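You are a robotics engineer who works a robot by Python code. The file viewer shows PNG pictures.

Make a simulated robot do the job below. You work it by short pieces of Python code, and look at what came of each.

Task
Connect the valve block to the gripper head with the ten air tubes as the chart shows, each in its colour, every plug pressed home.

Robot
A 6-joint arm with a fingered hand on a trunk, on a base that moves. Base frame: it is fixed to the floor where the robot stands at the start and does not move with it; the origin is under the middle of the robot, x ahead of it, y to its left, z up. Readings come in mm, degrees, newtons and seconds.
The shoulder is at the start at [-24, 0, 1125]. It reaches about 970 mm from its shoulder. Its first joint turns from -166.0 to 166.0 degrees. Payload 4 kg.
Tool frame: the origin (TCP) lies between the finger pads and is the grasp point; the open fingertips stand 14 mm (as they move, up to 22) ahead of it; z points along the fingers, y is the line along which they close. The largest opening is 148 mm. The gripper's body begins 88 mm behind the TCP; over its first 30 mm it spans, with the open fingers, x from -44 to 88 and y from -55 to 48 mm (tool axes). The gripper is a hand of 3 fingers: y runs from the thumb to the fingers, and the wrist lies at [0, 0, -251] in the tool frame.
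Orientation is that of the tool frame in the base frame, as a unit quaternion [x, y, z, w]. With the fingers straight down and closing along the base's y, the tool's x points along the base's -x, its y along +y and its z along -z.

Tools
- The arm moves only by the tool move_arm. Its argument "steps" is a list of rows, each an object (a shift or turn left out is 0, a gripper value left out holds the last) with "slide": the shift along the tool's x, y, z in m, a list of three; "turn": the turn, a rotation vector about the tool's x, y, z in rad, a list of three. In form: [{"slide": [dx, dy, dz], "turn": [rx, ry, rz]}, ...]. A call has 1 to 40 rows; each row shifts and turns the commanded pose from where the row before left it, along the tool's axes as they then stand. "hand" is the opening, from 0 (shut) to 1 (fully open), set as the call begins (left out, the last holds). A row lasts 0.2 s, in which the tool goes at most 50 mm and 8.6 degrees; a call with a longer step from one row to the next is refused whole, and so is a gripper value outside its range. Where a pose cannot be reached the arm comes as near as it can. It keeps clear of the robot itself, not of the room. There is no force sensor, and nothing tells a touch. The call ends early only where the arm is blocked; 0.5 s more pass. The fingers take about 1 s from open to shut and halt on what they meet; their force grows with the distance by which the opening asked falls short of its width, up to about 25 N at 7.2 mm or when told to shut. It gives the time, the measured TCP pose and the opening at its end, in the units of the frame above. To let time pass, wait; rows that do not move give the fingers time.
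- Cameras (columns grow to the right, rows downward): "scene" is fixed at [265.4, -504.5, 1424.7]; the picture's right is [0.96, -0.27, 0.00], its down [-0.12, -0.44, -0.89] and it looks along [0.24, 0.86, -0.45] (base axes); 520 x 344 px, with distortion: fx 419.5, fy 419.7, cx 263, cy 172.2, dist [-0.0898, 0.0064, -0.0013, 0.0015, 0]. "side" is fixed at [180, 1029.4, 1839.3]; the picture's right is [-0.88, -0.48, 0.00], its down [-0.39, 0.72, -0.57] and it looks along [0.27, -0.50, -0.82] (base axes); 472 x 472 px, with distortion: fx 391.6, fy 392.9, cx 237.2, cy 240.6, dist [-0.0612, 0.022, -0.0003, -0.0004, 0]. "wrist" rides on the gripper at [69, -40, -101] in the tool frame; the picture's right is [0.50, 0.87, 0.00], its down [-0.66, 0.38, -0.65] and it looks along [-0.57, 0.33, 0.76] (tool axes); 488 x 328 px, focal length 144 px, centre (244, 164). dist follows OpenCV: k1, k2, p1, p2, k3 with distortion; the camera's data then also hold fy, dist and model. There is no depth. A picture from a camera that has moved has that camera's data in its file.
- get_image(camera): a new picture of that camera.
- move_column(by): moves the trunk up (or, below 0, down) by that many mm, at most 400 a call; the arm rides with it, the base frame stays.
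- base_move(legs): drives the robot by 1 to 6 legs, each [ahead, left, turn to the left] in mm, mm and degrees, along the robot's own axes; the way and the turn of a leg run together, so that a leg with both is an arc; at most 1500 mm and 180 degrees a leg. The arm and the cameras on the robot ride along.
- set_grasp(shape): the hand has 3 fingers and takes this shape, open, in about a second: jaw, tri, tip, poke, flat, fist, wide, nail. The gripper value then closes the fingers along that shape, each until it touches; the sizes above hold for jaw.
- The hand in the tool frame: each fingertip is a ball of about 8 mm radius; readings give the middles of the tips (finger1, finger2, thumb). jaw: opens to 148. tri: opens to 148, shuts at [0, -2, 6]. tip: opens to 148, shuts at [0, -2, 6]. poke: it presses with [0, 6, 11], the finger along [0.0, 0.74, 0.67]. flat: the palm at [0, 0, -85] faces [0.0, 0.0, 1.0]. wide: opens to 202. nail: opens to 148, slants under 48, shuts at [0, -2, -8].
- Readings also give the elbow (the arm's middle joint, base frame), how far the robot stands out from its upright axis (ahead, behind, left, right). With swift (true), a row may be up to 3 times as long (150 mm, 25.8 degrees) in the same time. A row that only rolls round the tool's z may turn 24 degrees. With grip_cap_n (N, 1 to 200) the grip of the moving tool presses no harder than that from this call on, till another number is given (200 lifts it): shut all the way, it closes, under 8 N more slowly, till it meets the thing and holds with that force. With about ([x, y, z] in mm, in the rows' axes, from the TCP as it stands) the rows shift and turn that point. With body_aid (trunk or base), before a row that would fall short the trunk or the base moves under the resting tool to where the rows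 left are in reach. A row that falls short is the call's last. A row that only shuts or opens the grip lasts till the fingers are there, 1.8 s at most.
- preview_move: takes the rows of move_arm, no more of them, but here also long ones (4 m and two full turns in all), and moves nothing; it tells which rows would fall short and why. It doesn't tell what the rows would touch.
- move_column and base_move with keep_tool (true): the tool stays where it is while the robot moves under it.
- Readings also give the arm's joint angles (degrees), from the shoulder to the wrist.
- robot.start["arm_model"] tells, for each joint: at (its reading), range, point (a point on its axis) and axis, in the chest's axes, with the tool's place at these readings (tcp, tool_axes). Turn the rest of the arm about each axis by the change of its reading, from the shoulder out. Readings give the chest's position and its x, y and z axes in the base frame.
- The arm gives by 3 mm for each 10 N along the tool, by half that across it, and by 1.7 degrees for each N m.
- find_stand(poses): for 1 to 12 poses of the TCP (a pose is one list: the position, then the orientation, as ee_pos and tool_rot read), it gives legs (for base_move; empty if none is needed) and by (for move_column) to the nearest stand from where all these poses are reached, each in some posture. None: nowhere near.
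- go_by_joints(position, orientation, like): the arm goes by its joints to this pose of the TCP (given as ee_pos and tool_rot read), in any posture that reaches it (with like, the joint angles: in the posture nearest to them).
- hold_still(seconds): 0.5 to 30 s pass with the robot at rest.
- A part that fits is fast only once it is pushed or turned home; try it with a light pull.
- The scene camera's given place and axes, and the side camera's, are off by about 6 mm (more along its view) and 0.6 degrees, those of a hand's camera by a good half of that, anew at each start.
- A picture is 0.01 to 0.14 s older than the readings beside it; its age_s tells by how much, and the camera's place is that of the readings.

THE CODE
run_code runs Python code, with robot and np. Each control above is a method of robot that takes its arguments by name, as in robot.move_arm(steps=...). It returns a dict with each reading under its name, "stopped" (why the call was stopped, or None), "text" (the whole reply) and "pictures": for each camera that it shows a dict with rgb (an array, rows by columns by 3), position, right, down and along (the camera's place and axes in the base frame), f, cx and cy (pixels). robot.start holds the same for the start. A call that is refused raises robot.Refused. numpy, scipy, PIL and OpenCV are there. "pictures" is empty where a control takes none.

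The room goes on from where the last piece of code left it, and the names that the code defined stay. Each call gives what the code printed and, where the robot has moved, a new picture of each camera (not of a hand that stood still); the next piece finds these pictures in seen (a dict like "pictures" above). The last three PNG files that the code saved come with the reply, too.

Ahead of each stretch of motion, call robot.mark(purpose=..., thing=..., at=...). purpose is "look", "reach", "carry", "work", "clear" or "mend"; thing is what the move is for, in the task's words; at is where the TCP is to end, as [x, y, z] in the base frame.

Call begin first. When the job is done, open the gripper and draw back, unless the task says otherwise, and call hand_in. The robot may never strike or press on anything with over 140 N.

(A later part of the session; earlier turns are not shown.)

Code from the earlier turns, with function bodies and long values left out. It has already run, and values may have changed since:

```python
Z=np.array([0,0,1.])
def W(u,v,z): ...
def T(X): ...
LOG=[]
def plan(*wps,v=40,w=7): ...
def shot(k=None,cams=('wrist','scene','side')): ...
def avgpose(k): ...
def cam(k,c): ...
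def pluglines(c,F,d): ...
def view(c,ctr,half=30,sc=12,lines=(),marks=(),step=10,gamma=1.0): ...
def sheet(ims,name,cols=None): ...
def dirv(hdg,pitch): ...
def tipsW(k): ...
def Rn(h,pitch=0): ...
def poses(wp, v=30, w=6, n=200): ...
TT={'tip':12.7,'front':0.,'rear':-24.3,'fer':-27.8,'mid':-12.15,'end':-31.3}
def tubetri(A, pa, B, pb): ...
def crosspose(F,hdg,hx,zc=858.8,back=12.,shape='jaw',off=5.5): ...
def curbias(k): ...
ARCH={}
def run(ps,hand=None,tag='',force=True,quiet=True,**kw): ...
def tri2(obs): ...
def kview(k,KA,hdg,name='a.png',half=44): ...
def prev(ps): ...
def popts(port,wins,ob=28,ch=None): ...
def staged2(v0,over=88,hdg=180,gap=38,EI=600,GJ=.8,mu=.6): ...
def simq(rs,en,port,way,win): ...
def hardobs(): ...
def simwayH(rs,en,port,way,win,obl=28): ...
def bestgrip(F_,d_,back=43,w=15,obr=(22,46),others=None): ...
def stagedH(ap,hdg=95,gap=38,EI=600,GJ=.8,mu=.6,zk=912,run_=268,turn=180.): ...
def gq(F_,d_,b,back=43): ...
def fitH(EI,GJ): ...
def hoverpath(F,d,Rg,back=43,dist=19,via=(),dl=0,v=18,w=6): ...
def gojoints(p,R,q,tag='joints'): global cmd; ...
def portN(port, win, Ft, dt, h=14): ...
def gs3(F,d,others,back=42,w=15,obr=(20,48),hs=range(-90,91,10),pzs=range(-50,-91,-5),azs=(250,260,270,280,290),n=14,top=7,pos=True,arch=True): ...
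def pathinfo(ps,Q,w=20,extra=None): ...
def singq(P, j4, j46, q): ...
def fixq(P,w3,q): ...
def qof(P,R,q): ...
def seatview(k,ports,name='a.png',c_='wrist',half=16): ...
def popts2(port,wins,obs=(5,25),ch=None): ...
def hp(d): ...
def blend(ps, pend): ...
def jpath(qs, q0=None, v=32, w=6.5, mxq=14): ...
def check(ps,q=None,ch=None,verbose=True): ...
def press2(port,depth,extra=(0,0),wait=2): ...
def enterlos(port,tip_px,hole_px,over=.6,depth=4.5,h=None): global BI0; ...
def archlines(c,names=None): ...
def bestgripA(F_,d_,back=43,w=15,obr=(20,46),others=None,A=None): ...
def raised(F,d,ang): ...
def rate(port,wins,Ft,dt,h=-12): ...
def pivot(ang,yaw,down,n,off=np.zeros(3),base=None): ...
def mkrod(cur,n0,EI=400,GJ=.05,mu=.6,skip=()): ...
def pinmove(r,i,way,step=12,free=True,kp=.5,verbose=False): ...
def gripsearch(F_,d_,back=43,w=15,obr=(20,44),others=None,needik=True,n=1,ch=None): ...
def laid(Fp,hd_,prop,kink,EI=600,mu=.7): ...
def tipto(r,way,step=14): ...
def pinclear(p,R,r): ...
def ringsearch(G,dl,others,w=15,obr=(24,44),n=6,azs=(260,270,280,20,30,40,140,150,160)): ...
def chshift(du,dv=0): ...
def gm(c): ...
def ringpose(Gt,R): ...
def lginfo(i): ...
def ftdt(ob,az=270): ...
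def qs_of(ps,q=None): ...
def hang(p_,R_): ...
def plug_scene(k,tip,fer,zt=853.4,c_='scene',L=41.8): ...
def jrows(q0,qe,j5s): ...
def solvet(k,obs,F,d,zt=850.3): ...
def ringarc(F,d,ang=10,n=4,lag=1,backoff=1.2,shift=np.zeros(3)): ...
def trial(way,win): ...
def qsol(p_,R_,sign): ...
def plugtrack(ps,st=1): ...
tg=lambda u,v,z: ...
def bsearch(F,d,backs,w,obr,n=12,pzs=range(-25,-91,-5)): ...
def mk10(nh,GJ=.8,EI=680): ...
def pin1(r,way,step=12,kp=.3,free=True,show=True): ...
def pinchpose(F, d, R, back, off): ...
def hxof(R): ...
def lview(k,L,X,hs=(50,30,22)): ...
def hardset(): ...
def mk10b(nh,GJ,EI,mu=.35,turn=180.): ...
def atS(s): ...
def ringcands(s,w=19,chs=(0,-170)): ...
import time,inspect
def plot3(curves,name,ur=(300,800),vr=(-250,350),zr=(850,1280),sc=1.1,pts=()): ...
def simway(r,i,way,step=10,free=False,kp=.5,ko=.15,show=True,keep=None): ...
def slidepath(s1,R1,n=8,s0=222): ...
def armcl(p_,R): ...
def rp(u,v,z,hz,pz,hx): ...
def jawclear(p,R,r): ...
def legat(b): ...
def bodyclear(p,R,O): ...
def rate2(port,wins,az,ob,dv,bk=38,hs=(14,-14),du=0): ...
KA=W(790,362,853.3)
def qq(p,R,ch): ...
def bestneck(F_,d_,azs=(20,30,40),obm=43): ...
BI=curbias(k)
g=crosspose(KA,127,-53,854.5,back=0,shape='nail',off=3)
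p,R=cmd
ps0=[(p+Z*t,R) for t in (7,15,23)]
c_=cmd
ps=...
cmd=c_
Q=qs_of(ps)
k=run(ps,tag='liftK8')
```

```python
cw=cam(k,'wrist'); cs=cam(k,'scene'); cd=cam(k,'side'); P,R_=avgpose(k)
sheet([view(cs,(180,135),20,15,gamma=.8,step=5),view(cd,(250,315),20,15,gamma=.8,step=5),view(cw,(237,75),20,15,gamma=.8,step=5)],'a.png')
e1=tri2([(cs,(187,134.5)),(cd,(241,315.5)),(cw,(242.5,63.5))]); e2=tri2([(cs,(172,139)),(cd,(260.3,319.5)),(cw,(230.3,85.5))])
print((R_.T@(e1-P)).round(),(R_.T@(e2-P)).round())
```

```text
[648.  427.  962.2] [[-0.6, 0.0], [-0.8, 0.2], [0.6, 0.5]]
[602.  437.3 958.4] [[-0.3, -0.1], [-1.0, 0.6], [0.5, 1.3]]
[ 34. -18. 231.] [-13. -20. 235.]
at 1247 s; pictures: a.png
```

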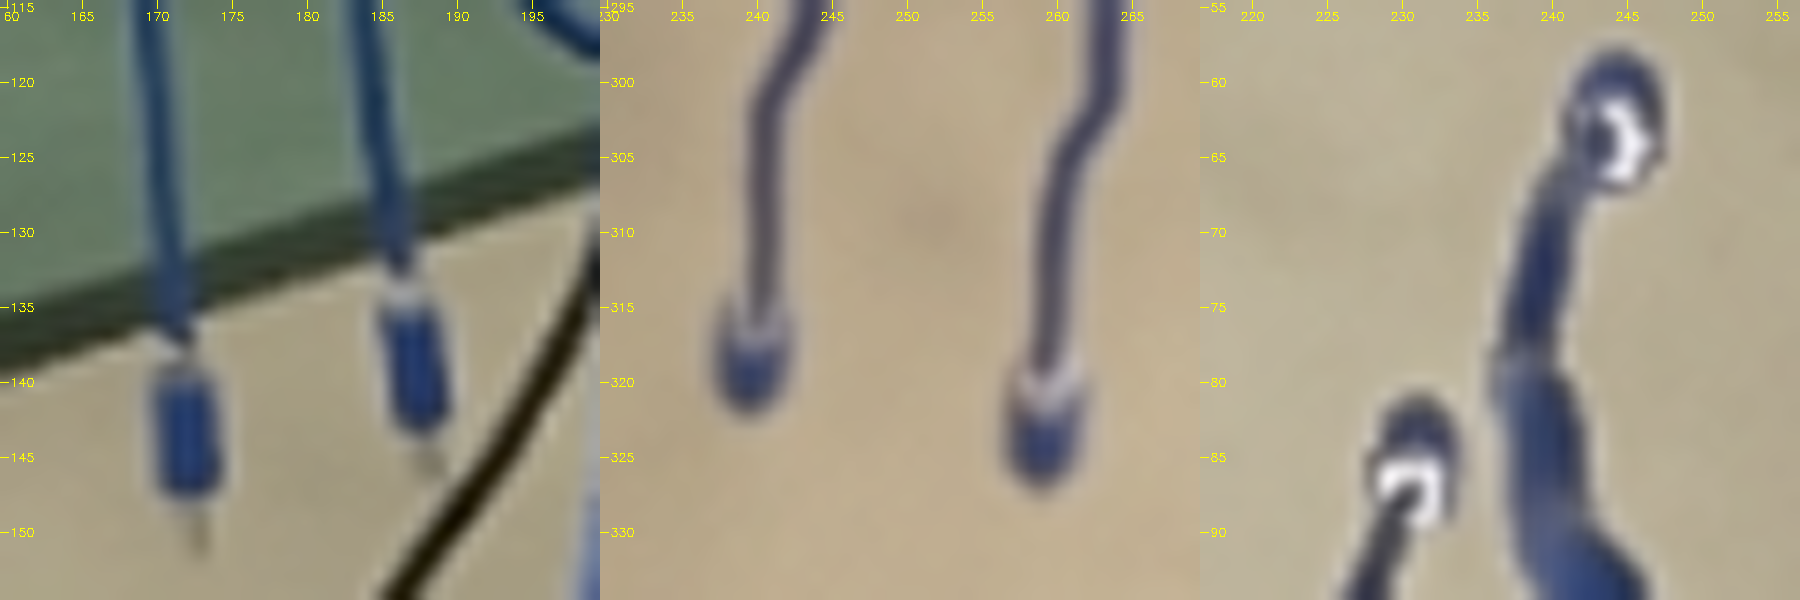

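```python
BI=curbias(k)
ps=poses([(W(470,375,1205)-BI,Rn(45)),(W(405,250,1215)-BI,Rn(95)),(W(392,90,1215)-BI,Rn(135)),(W(395,-50,1212)-BI,Rn(165)),(W(465,-150,1195)-BI,Rn(190)),(W(580,-152,1150)-BI,Rn(205))],v=32,w=7); Q=qs_of(ps); print(Q[::4].round().astype(int).tolist()); pathinfo(ps,Q,6)
Aall=np.vstack(list(ARCH.values()))[::2]
def hang(p,R): return np.vstack([p+np.array([[x*min(1,.4+t),-20*min(1,t*3),275*t] for t in np.linspace(0,1,30)])@R.T for x in (38,-15)])
print([int(np.linalg.norm(hang(a_+BI,b)[:,None]-Aall[None],axis=2).min()) for a_,b in ps]); prev(ps)
```

```text
[[-25, 13, 80, -3, 80, 122], [-28, 1, 95, -4, 77, 97], [-28, -10, 106, -4, 76, 70], [-20, -19, 115, -3, 78, 34], [0, -25, 119, 0, 79, -14], [28, -22, 117, 4, 79, -71], [48, -10, 107, 6, 78, -118], [53, 8, 88, 6, 79, -148], [44, 23, 71, 5, 80, -157]]
rows 35 hard [291, 295, 292, 290, 289, 285, 282, 279, 277, 274, 271, 268, 266, 264, 263, 262, 263, 265, 264, 266, 265, 266, 264, 264, 267, 273, 278, 275, 271, 262, 248, 236, 226, 222, 220]
tubes [171, 166, 161, 158, 155, 153, 152, 151, 150, 147, 145, 143, 141, 140, 138, 135, 134, 137, 144, 147, 138, 132, 131, 130, 130, 135, 141, 146, 151, 136, 114, 94, 79, 73, 72]
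tcp [[600, 416, 1194], [560, 411, 1197], [523, 401, 1200], [490, 387, 1203], [463, 369, 1206], [440, 342, 1209], [422, 306, 1213], [408, 265, 1215], [400, 217, 1215], [395, 163, 1215], [392, 103, 1215], [392, 40, 1215], [394, -24, 1213], [404, -85, 1209], [439, -137, 1202], [496, -151, 1184], [555, -152, 1160], [580, -152, 1150]]
[189, 183, 178, 174, 171, 169, 168, 163, 154, 144, 133, 122, 113, 105, 101, 100, 104, 102, 103, 101, 100, 96, 94, 94, 97, 108, 120, 133, 147, 145, 126, 111, 101, 98, 97]
preview: every row is in reach | fingertips at the last pose, as now bent (base frame): [[570.0, 146.0, 1156.0], [580.0, 161.0, 1156.0], [587.0, 145.0, 1157.0]]
at 1248 s; pictures: scene, wrist, side
```

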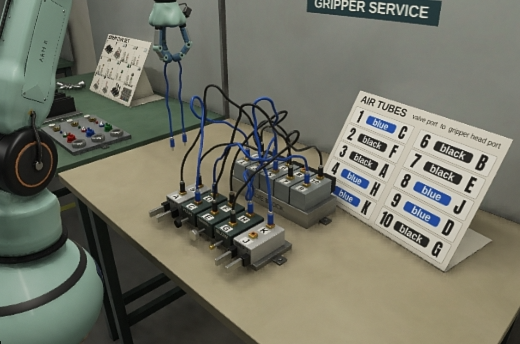

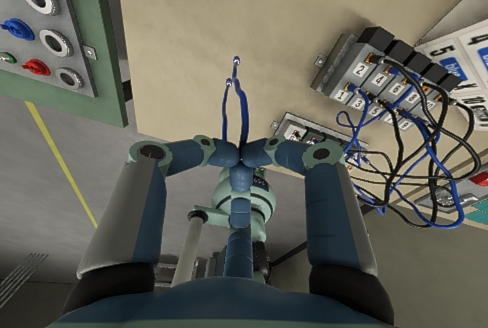

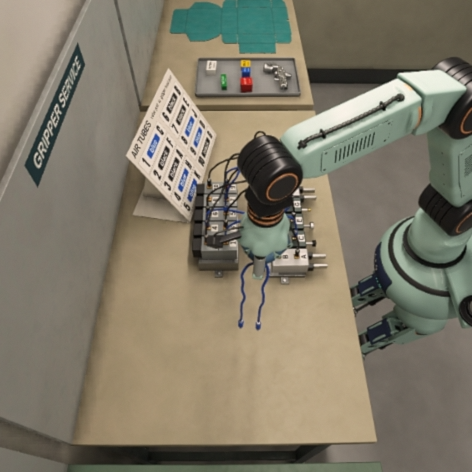

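```python
k=run(ps,tag='carryK8'); time.sleep(1.5); k=shot()
cw=cam(k,'wrist'); cs=cam(k,'scene'); cd=cam(k,'side'); P,R_=avgpose(k); print(cs.proj(P+R_@np.array([38,-20,273.])).round(),cs.proj(P+R_@np.array([-15,-20,277.])).round())
sheet([view(cs,cs.proj(P-Z*250),40,10,gamma=.8,step=5),view(cw,(237,75),25,16,gamma=.8,step=5)],'a.png')
```

```text
t=1255.6 stop: None TCP(uvz) [ 579.25 -152.14 1151.  ] err(uvz) [ 6.38  1.46 -2.04] rot [-0.23 -0.11 -0.3 ] w 0.1 [[8.5, 6.8, -7.5], [-8.7, 5.7, -6.0], [-0.3, -9.1, -7.1]] q [  42.   26.   68.    5.   80. -157.]
[330. 265.] [335. 252.]
at 1257 s; pictures: scene, wrist, side, a.png
```

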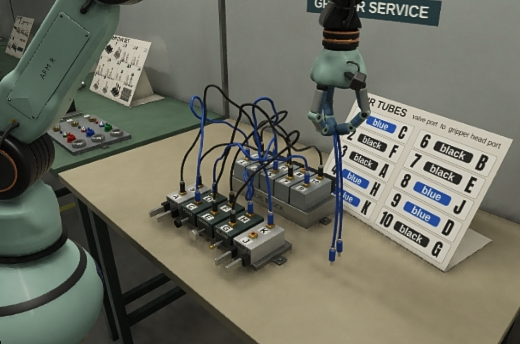

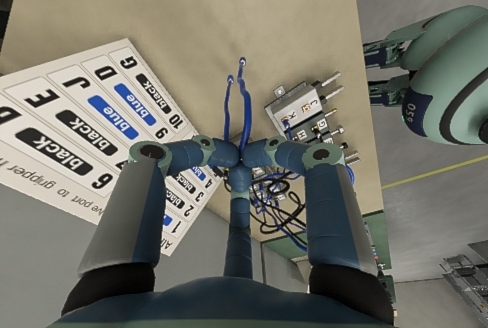

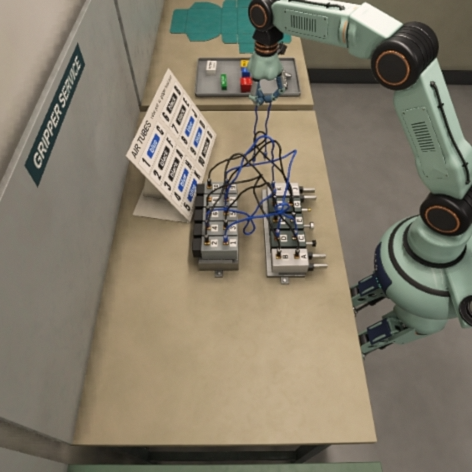

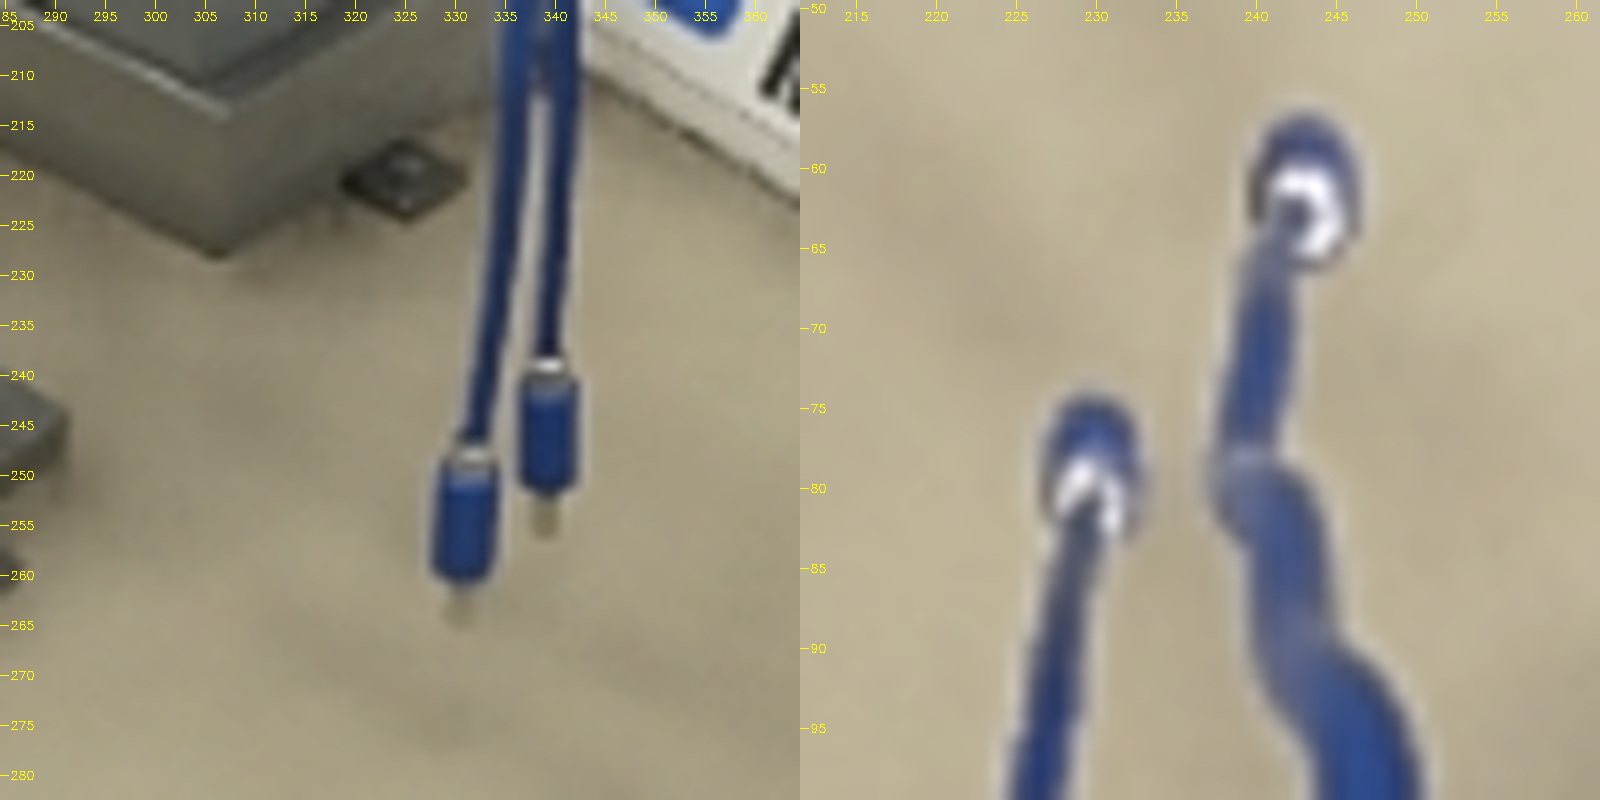

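```python
BI=curbias(k)
way=[(583,-151,1128,205),(570,-146,1115,206),(535,-134,1102,207),(470,-88,1084,209),(432,-20,1050,211),(426,32,1016,212),(430,60,988,212)]
ps=poses([(W(*w[:3])-BI,Rn(w[3])) for w in way],v=20,w=4); Q=qs_of(ps); print(Q[::4].round().astype(int).tolist()); pathinfo(ps,Q,6); prev(ps)
robot.mark(purpose='carry',thing='blue tube 8-J (lay it over the head\'s corner)',at=W(433,68,950).round().tolist())
k=run(ps,tag='layK8')
cw=cam(k,'wrist'); cs=cam(k,'scene'); cd=cam(k,'side'); P,R_=avgpose(k)
sheet([view(cs,(270,235),75,6,gamma=.8),view(cw,(200,90),90,5,gamma=.8)],'a.png')
```

```text
[[42, 27, 68, 5, 79, -158], [44, 20, 87, 6, 68, -163], [45, 10, 104, 6, 60, -167], [42, 3, 120, 6, 52, -166], [34, 1, 130, 6, 43, -160]]
rows 20 hard [213, 196, 182, 171, 163, 155, 150, 146, 142, 138, 135, 124, 112, 100, 89, 79, 70, 59, 54, 52]
tubes [67, 56, 44, 37, 34, 36, 42, 50, 35, 21, 12, 12, 19, 28, 28, 26, 27, 27, 27, 28]
tcp [[582, -152, 1141], [565, -144, 1113], [531, -132, 1101], [499, -113, 1093], [471, -89, 1084], [449, -60, 1071], [434, -28, 1055], [428, 4, 1036], [426, 35, 1013], [429, 57, 992]]
preview: every row is in reach | fingertips at the last pose, as now bent (base frame): [[337.0, 258.0, 994.0], [346.0, 273.0, 993.0], [354.0, 258.0, 994.0]]
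t=1262.6 stop: None TCP(uvz) [430.81  60.28 986.1 ] err(uvz) [ 7.17  2.04 -4.53] rot [-0.23 -0.01 -0.12] w 0.1 [[8.5, 6.8, -7.5], [-9.5, 4.8, -6.5], [-0.3, -9.1, -7.1]] q [  29.    2.  134.    6.   38. -156.]
at 1263 s; pictures: scene, wrist, side, a.png
```

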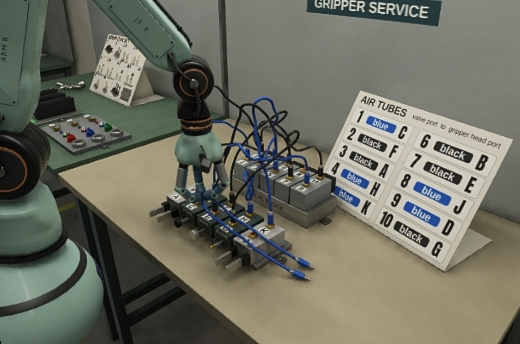

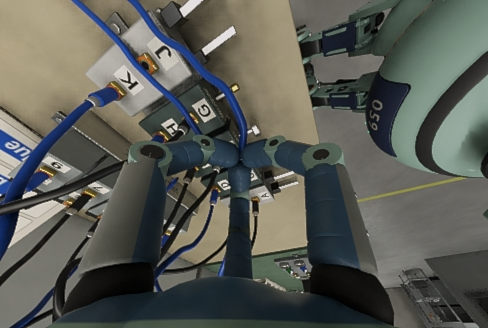

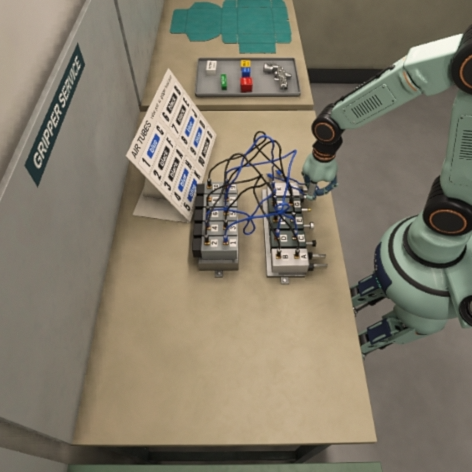

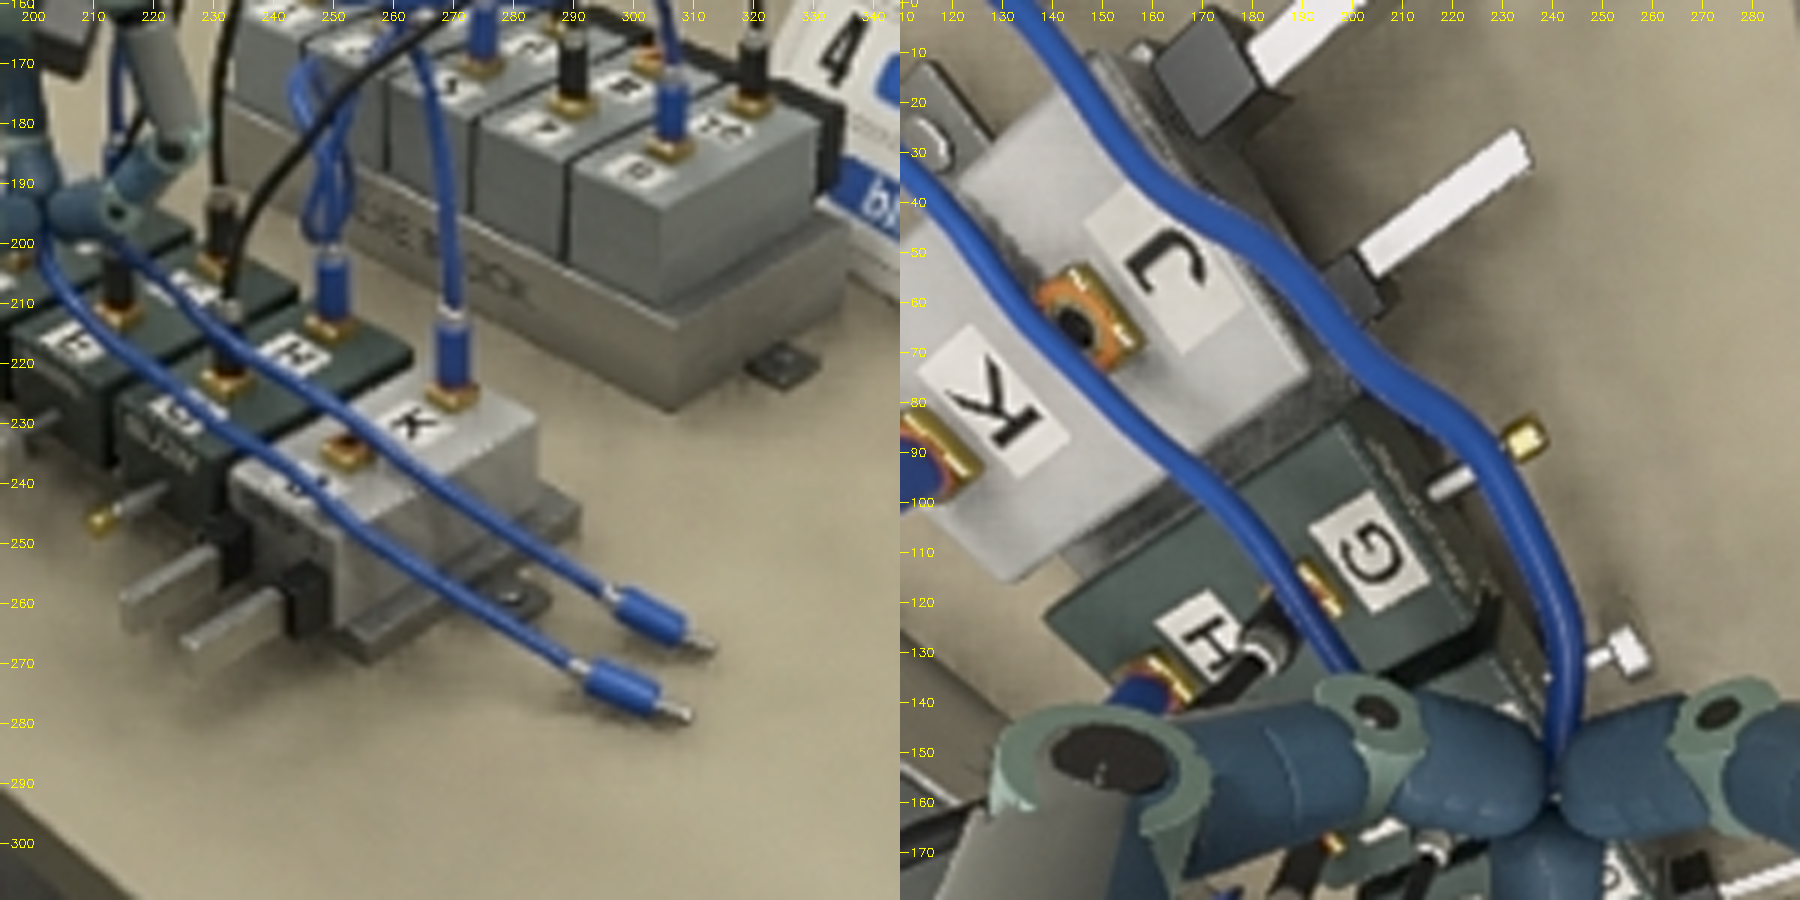

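```python
plug_scene(k,(309.5,278.6),(290.5,270.5)); plug_scene(k,(313.5,267.6),(296.3,258.5))
fl=tubetri(cs,[(262,254),(254,248.5),(245,241),(232,232),(218,223),(207,213),(202,203)],cw,[(130,0),(141,14),(155,33),(170,43),(185,53),(203,72),(222,86),(236,108),(244,130),(242,150)])
rl=tubetri(cs,[(277,246.5),(265,238.5),(252,229),(240,221),(228,213),(217,203)],cw,[(100,22),(112,36),(130,58),(150,80),(172,98),(187,116),(200,134)])
```

```text
tip [ 516. -166.  853.] fer [ 494. -133.  868.] [304 -21] 0.0
tip [ 516. -166.  853.] fer [ 501. -128.  861.] [291 -10] 0.0
tip [ 548. -150.  853.] fer [ 526. -121.  873.] [307 -29] 0.0
tip [ 548. -150.  853.] fer [ 539. -110.  860.] [282  -9] 0.0
(262, 254) [471. -75. 890.] 0.9
(254, 248.5) [466. -57. 897.] 0.2
(245, 241) [457. -39. 911.] 0.4
(232, 232) [440. -19. 933.] 0.4
(218, 223) [426.   7. 948.] 0.4
(207, 213) [418.  30. 966.] 0.3
(202, 203) [422.  51. 979.] 0.1
(277, 246.5) [511. -79. 891.] 2.1
(265, 238.5) [501. -54. 903.] 0.1
(252, 229) [491. -25. 918.] 0.2
(240, 221) [476.  -4. 936.] 0.1
(228, 213) [468.  25. 946.] 0.1
(217, 203) [447.  33. 976.] 6.2
at 1263 s; pictures: none, as the robot has not moved
```

```python
BI=curbias(k)
ps=poses([(W(438,66,975)-BI,Rn(212)),(W(440,69,956)-BI,Rn(212))],v=10,w=4); pathinfo(ps,qs_of(ps),22); print(qs_of(ps)[-1].round())
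k=run(ps,tag='layK8b')
robot.mark(purpose='clear',thing='blue tube 8-J',at=W(425,55,1000).round().tolist())
p,R=cmd; k=run([cmd,cmd,(p+Z*4,R),(p+Z*12,R),(p+W(-4,-2,26)-W(0,0,0),R)],hand=22/148,tag='relK8')
cw=cam(k,'wrist'); cs=cam(k,'scene'); cd=cam(k,'side'); P,R_=avgpose(k)
sheet([view(cs,(265,235),75,6,gamma=.8),view(cw,(200,100),90,5,gamma=.8)],'a.png')
```

```text
rows 6 hard [43, 37, 31, 25, 23, 22]
tubes [26, 23, 21, 22, 21, 20]
tcp [[433, 62, 984], [439, 67, 971], [440, 69, 958]]
[  27.    7.  134.    6.   32. -154.]
t=1264.0 stop: None TCP(uvz) [440.91  67.23 956.5 ] err(uvz) [ 7.47  0.34 -3.69] rot [-0.12  0.11 -0.12] w 0.1 [[8.5, 6.8, -7.5], [-9.5, 4.8, -6.5], [-0.3, -9.1, -7.1]] q [  27.    7.  134.    6.   32. -154.]
t=1266.1 stop: None TCP(uvz) [435.95  66.57 983.  ] err(uvz) [ 6.52  1.68 -3.19] rot [-0.11 -0.12 -0.12] w 21.7 [[16.4, 9.1, -7.7], [-17.2, 8.7, -7.7], [0.2, -19.6, -8.5]] q [  28.    3.  133.    6.   37. -154.]
at 1266 s; pictures: scene, wrist, side, a.png
```

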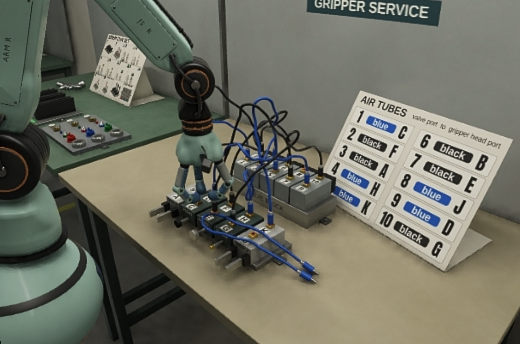

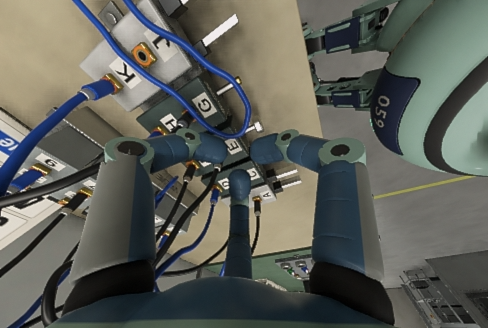

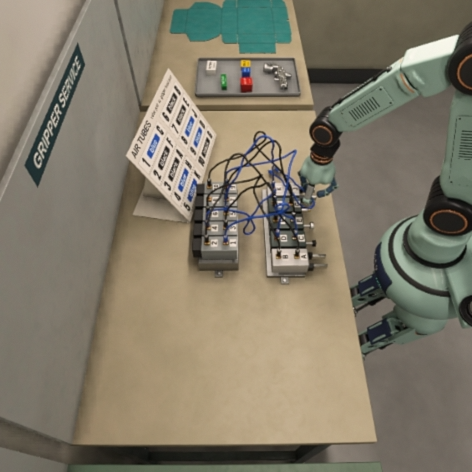

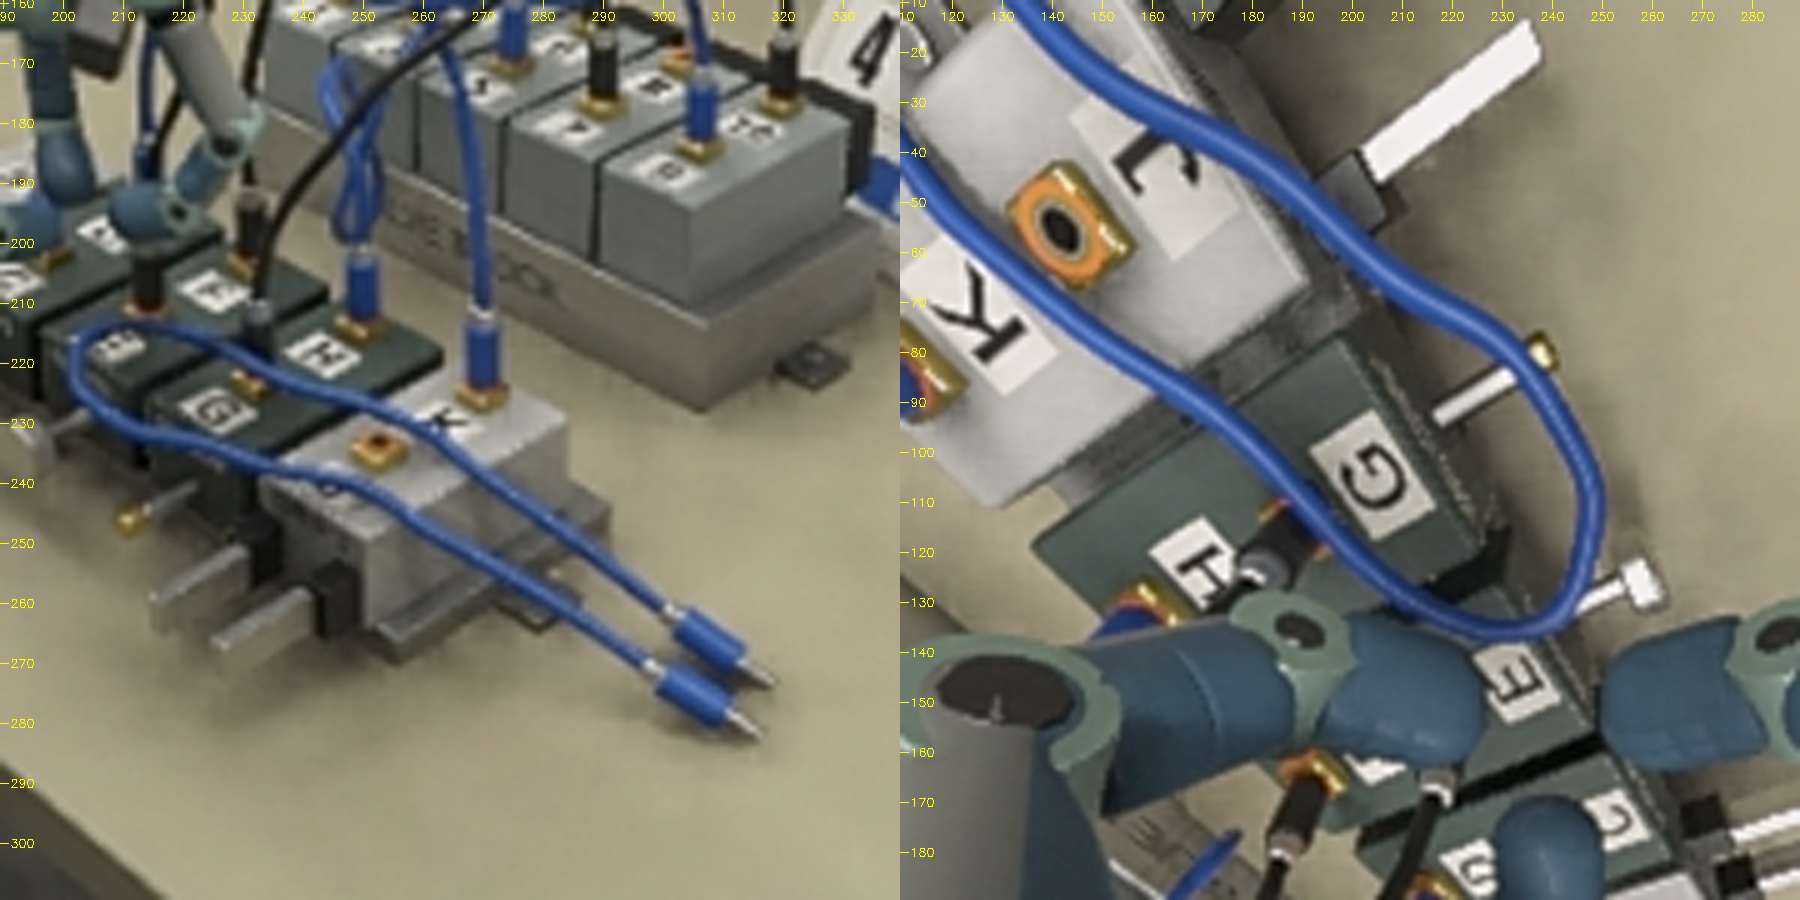

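```python
import inspect
shot(k)
cs=cam(k,'scene'); cd=cam(k,'side'); cw=cam(k,'wrist')
sheet([view(cs,(285,245),60,8,gamma=.8,step=10),view(cd,cd.proj(W(480,-70,880)),60,8,gamma=.8,step=10)],'a.png',2)
sheet([view(cs,(309,272),20,24,gamma=.8,step=5),view(cd,cd.proj(W(515,-150,860)),20,24,gamma=.8,step=5)],'b.png',2)
```

```text
(cam, name, z=850, ur=(280, 1000), vr=(-480, 760), sc=1.2, marks=(), step=100)
at 1266 s; pictures: a.png, b.png
```

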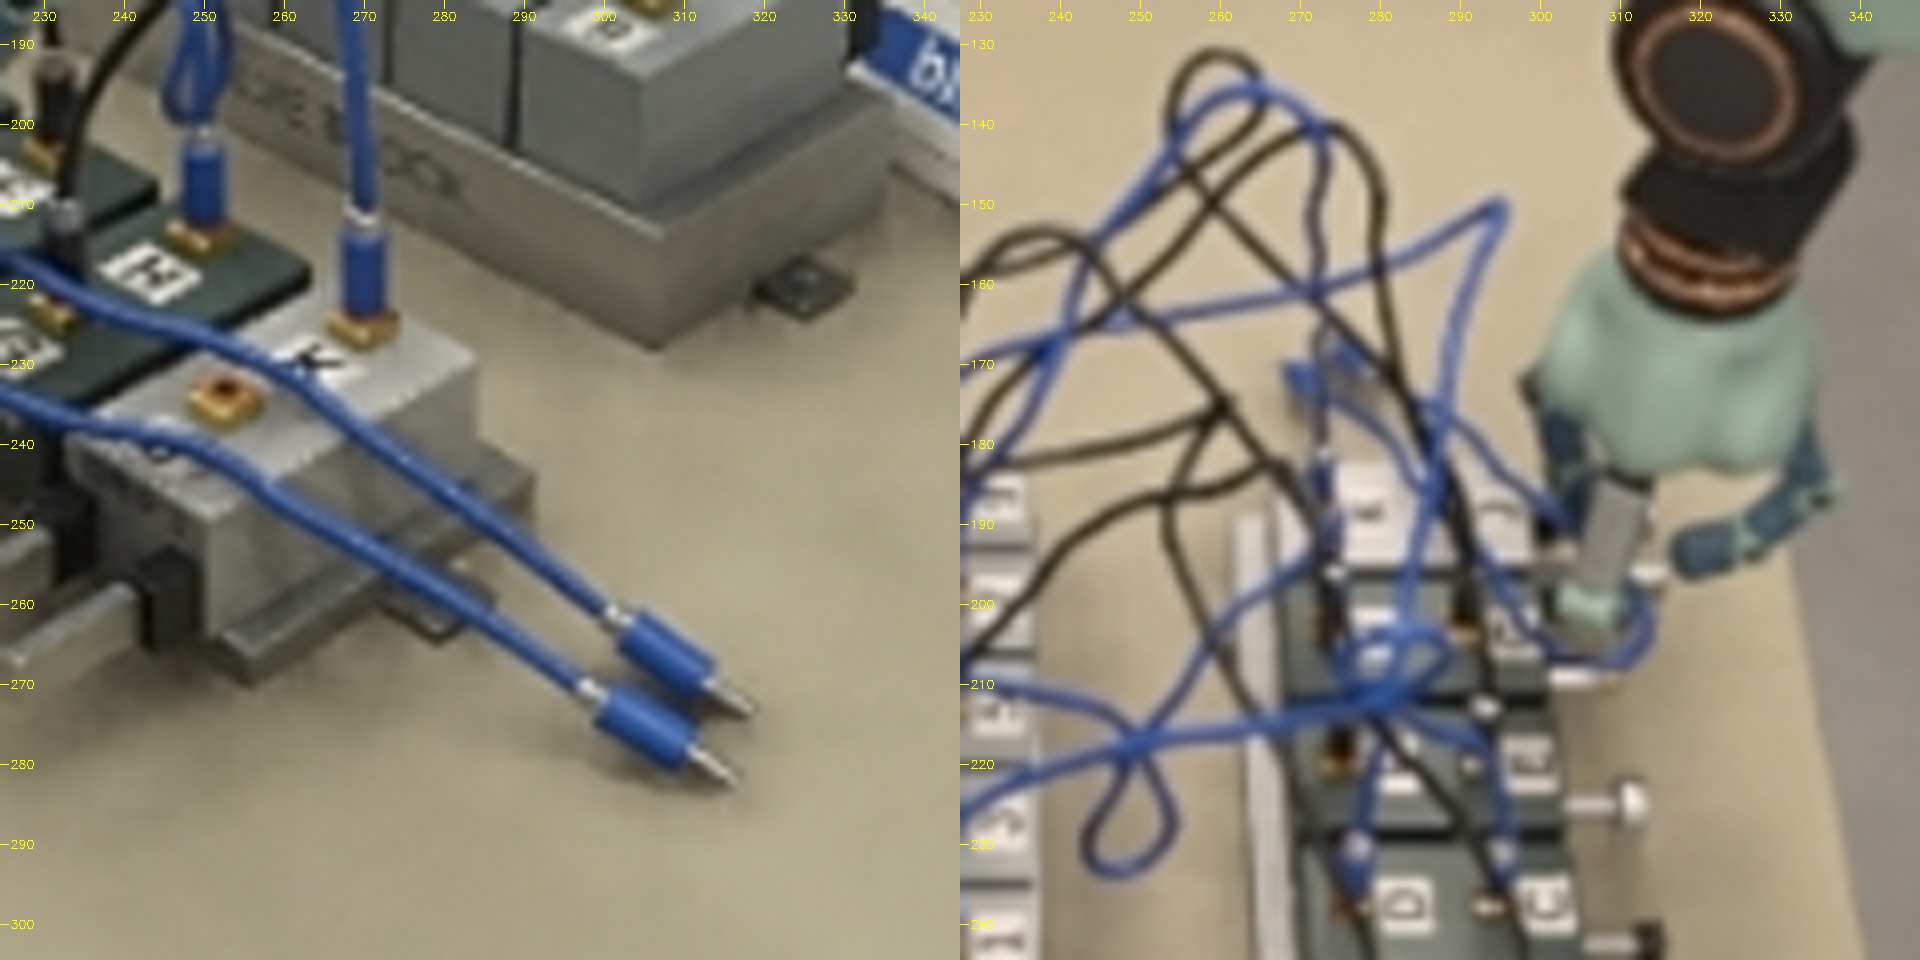

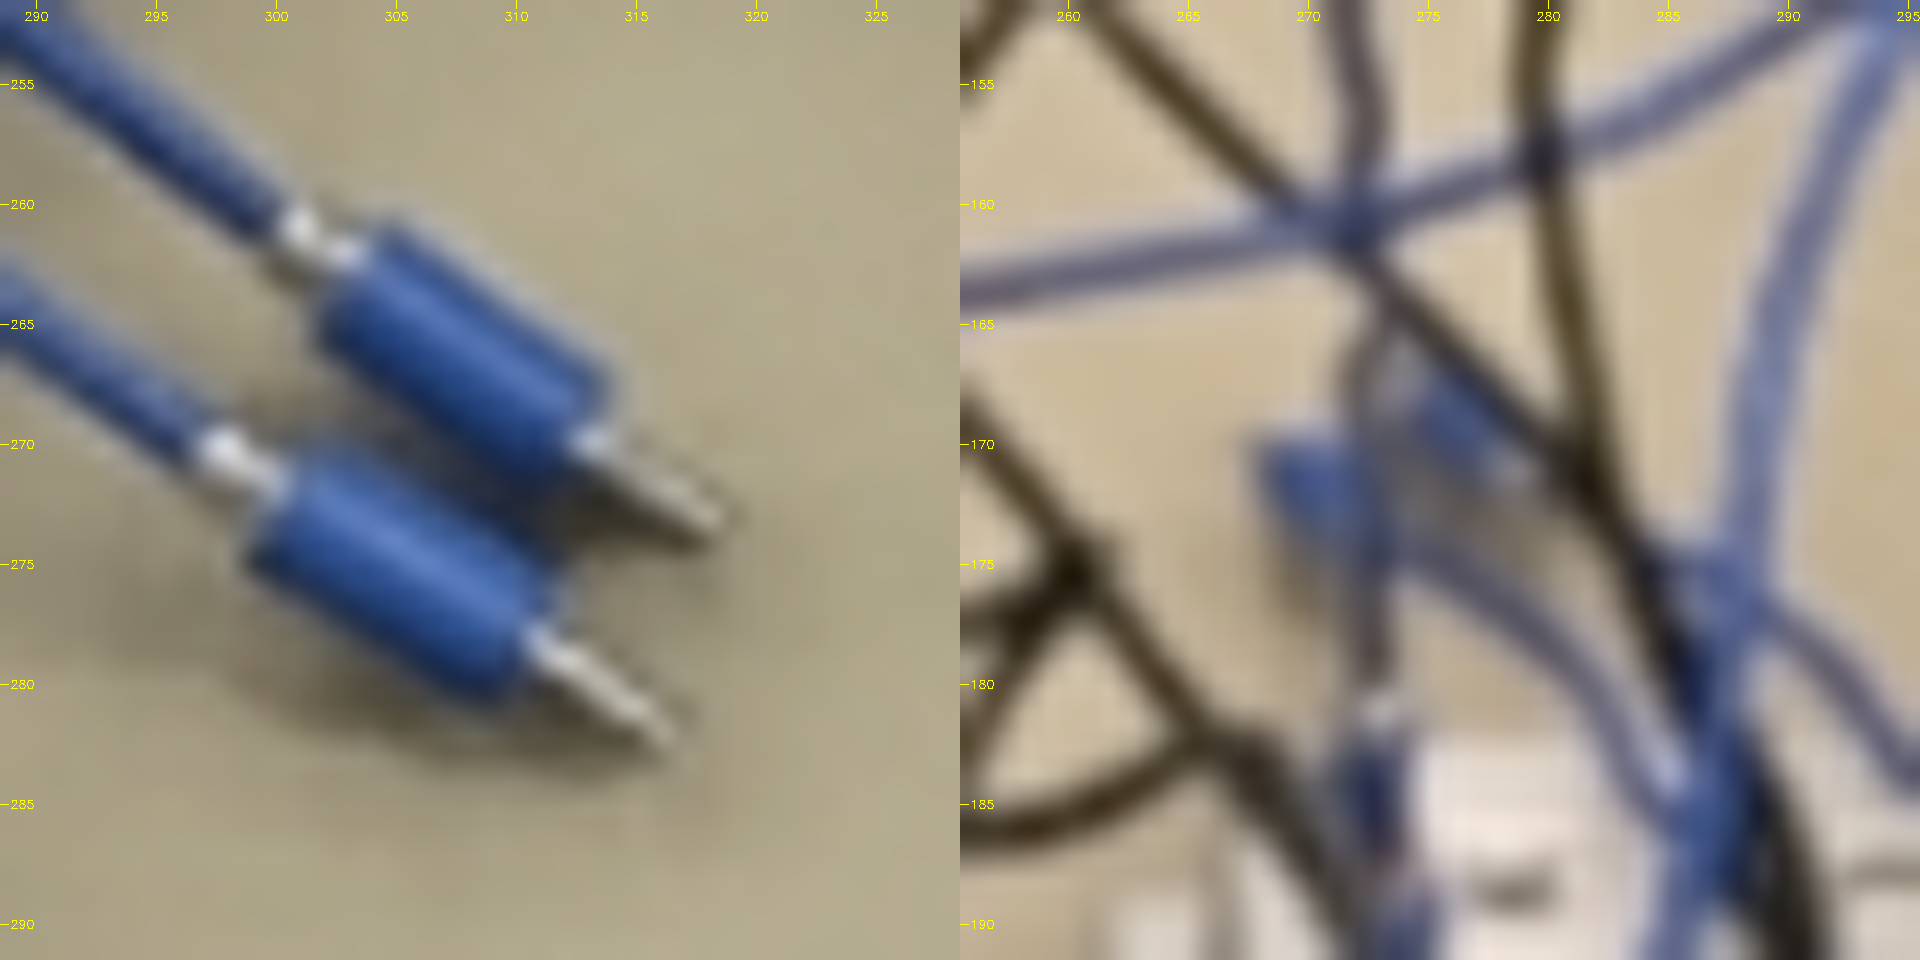

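```python
print(TT)
plug_scene(k,(316.4,282.3),(298.0,270.7)); plug_scene(k,(318.5,273.2),(301.2,261.5))
F0=W(512,-168,859); d0=dirv(305,-22)
Ff,df=solvet(k,[('scene','tip',(316.4,282.3)),('scene','fer',(298.0,270.7)),('scene','mid',(305.3,275.4)),('side','mid',(276.0,168.6))],F0,d0)
Fr,dr=solvet(k,[('scene','tip',(318.5,273.2)),('scene','fer',(301.2,261.5)),('scene','mid',(307.7,266.2)),('side','mid',(270.0,171.7))],W(530,-150,859),d0)
sheet([view(cs,(309,272),20,24,pluglines(cs,Ff,df)+pluglines(cs,Fr,dr),gamma=.8,step=5),view(cd,cd.proj(W(515,-150,860)),20,24,pluglines(cd,Ff,df)+pluglines(cd,Fr,dr),gamma=.8,step=5)],'b.png',2)
sheet([view(cs,(230,220),60,8,gamma=.8,step=10),view(cw,(244,164),160,3,gamma=.8,step=20)],'a.png',2)
```

```text
{'tip': 14.0, 'front': 0.0, 'rear': -24.3, 'fer': -27.8, 'mid': -12.15, 'end': -31.3, 'n42': -42}
tip [ 517. -183.  853.] fer [ 503. -145.  869.] [290 -22] 1.1
tip [ 541. -169.  853.] fer [ 529. -132.  870.] [289 -23] 0.6
res [ 0.2 -0.2  1.3  0.2  0.  -0.7  2.4  1.8 -0. ]
[ 513.2 -170.3  858.2] (289, -21)
res [-0.  -0.1  0.5  0.2  0.2 -0.5  1.1  0.9  0. ]
[ 537.5 -156.2  858.8] (290, -24)
at 1266 s; pictures: b.png, a.png
```

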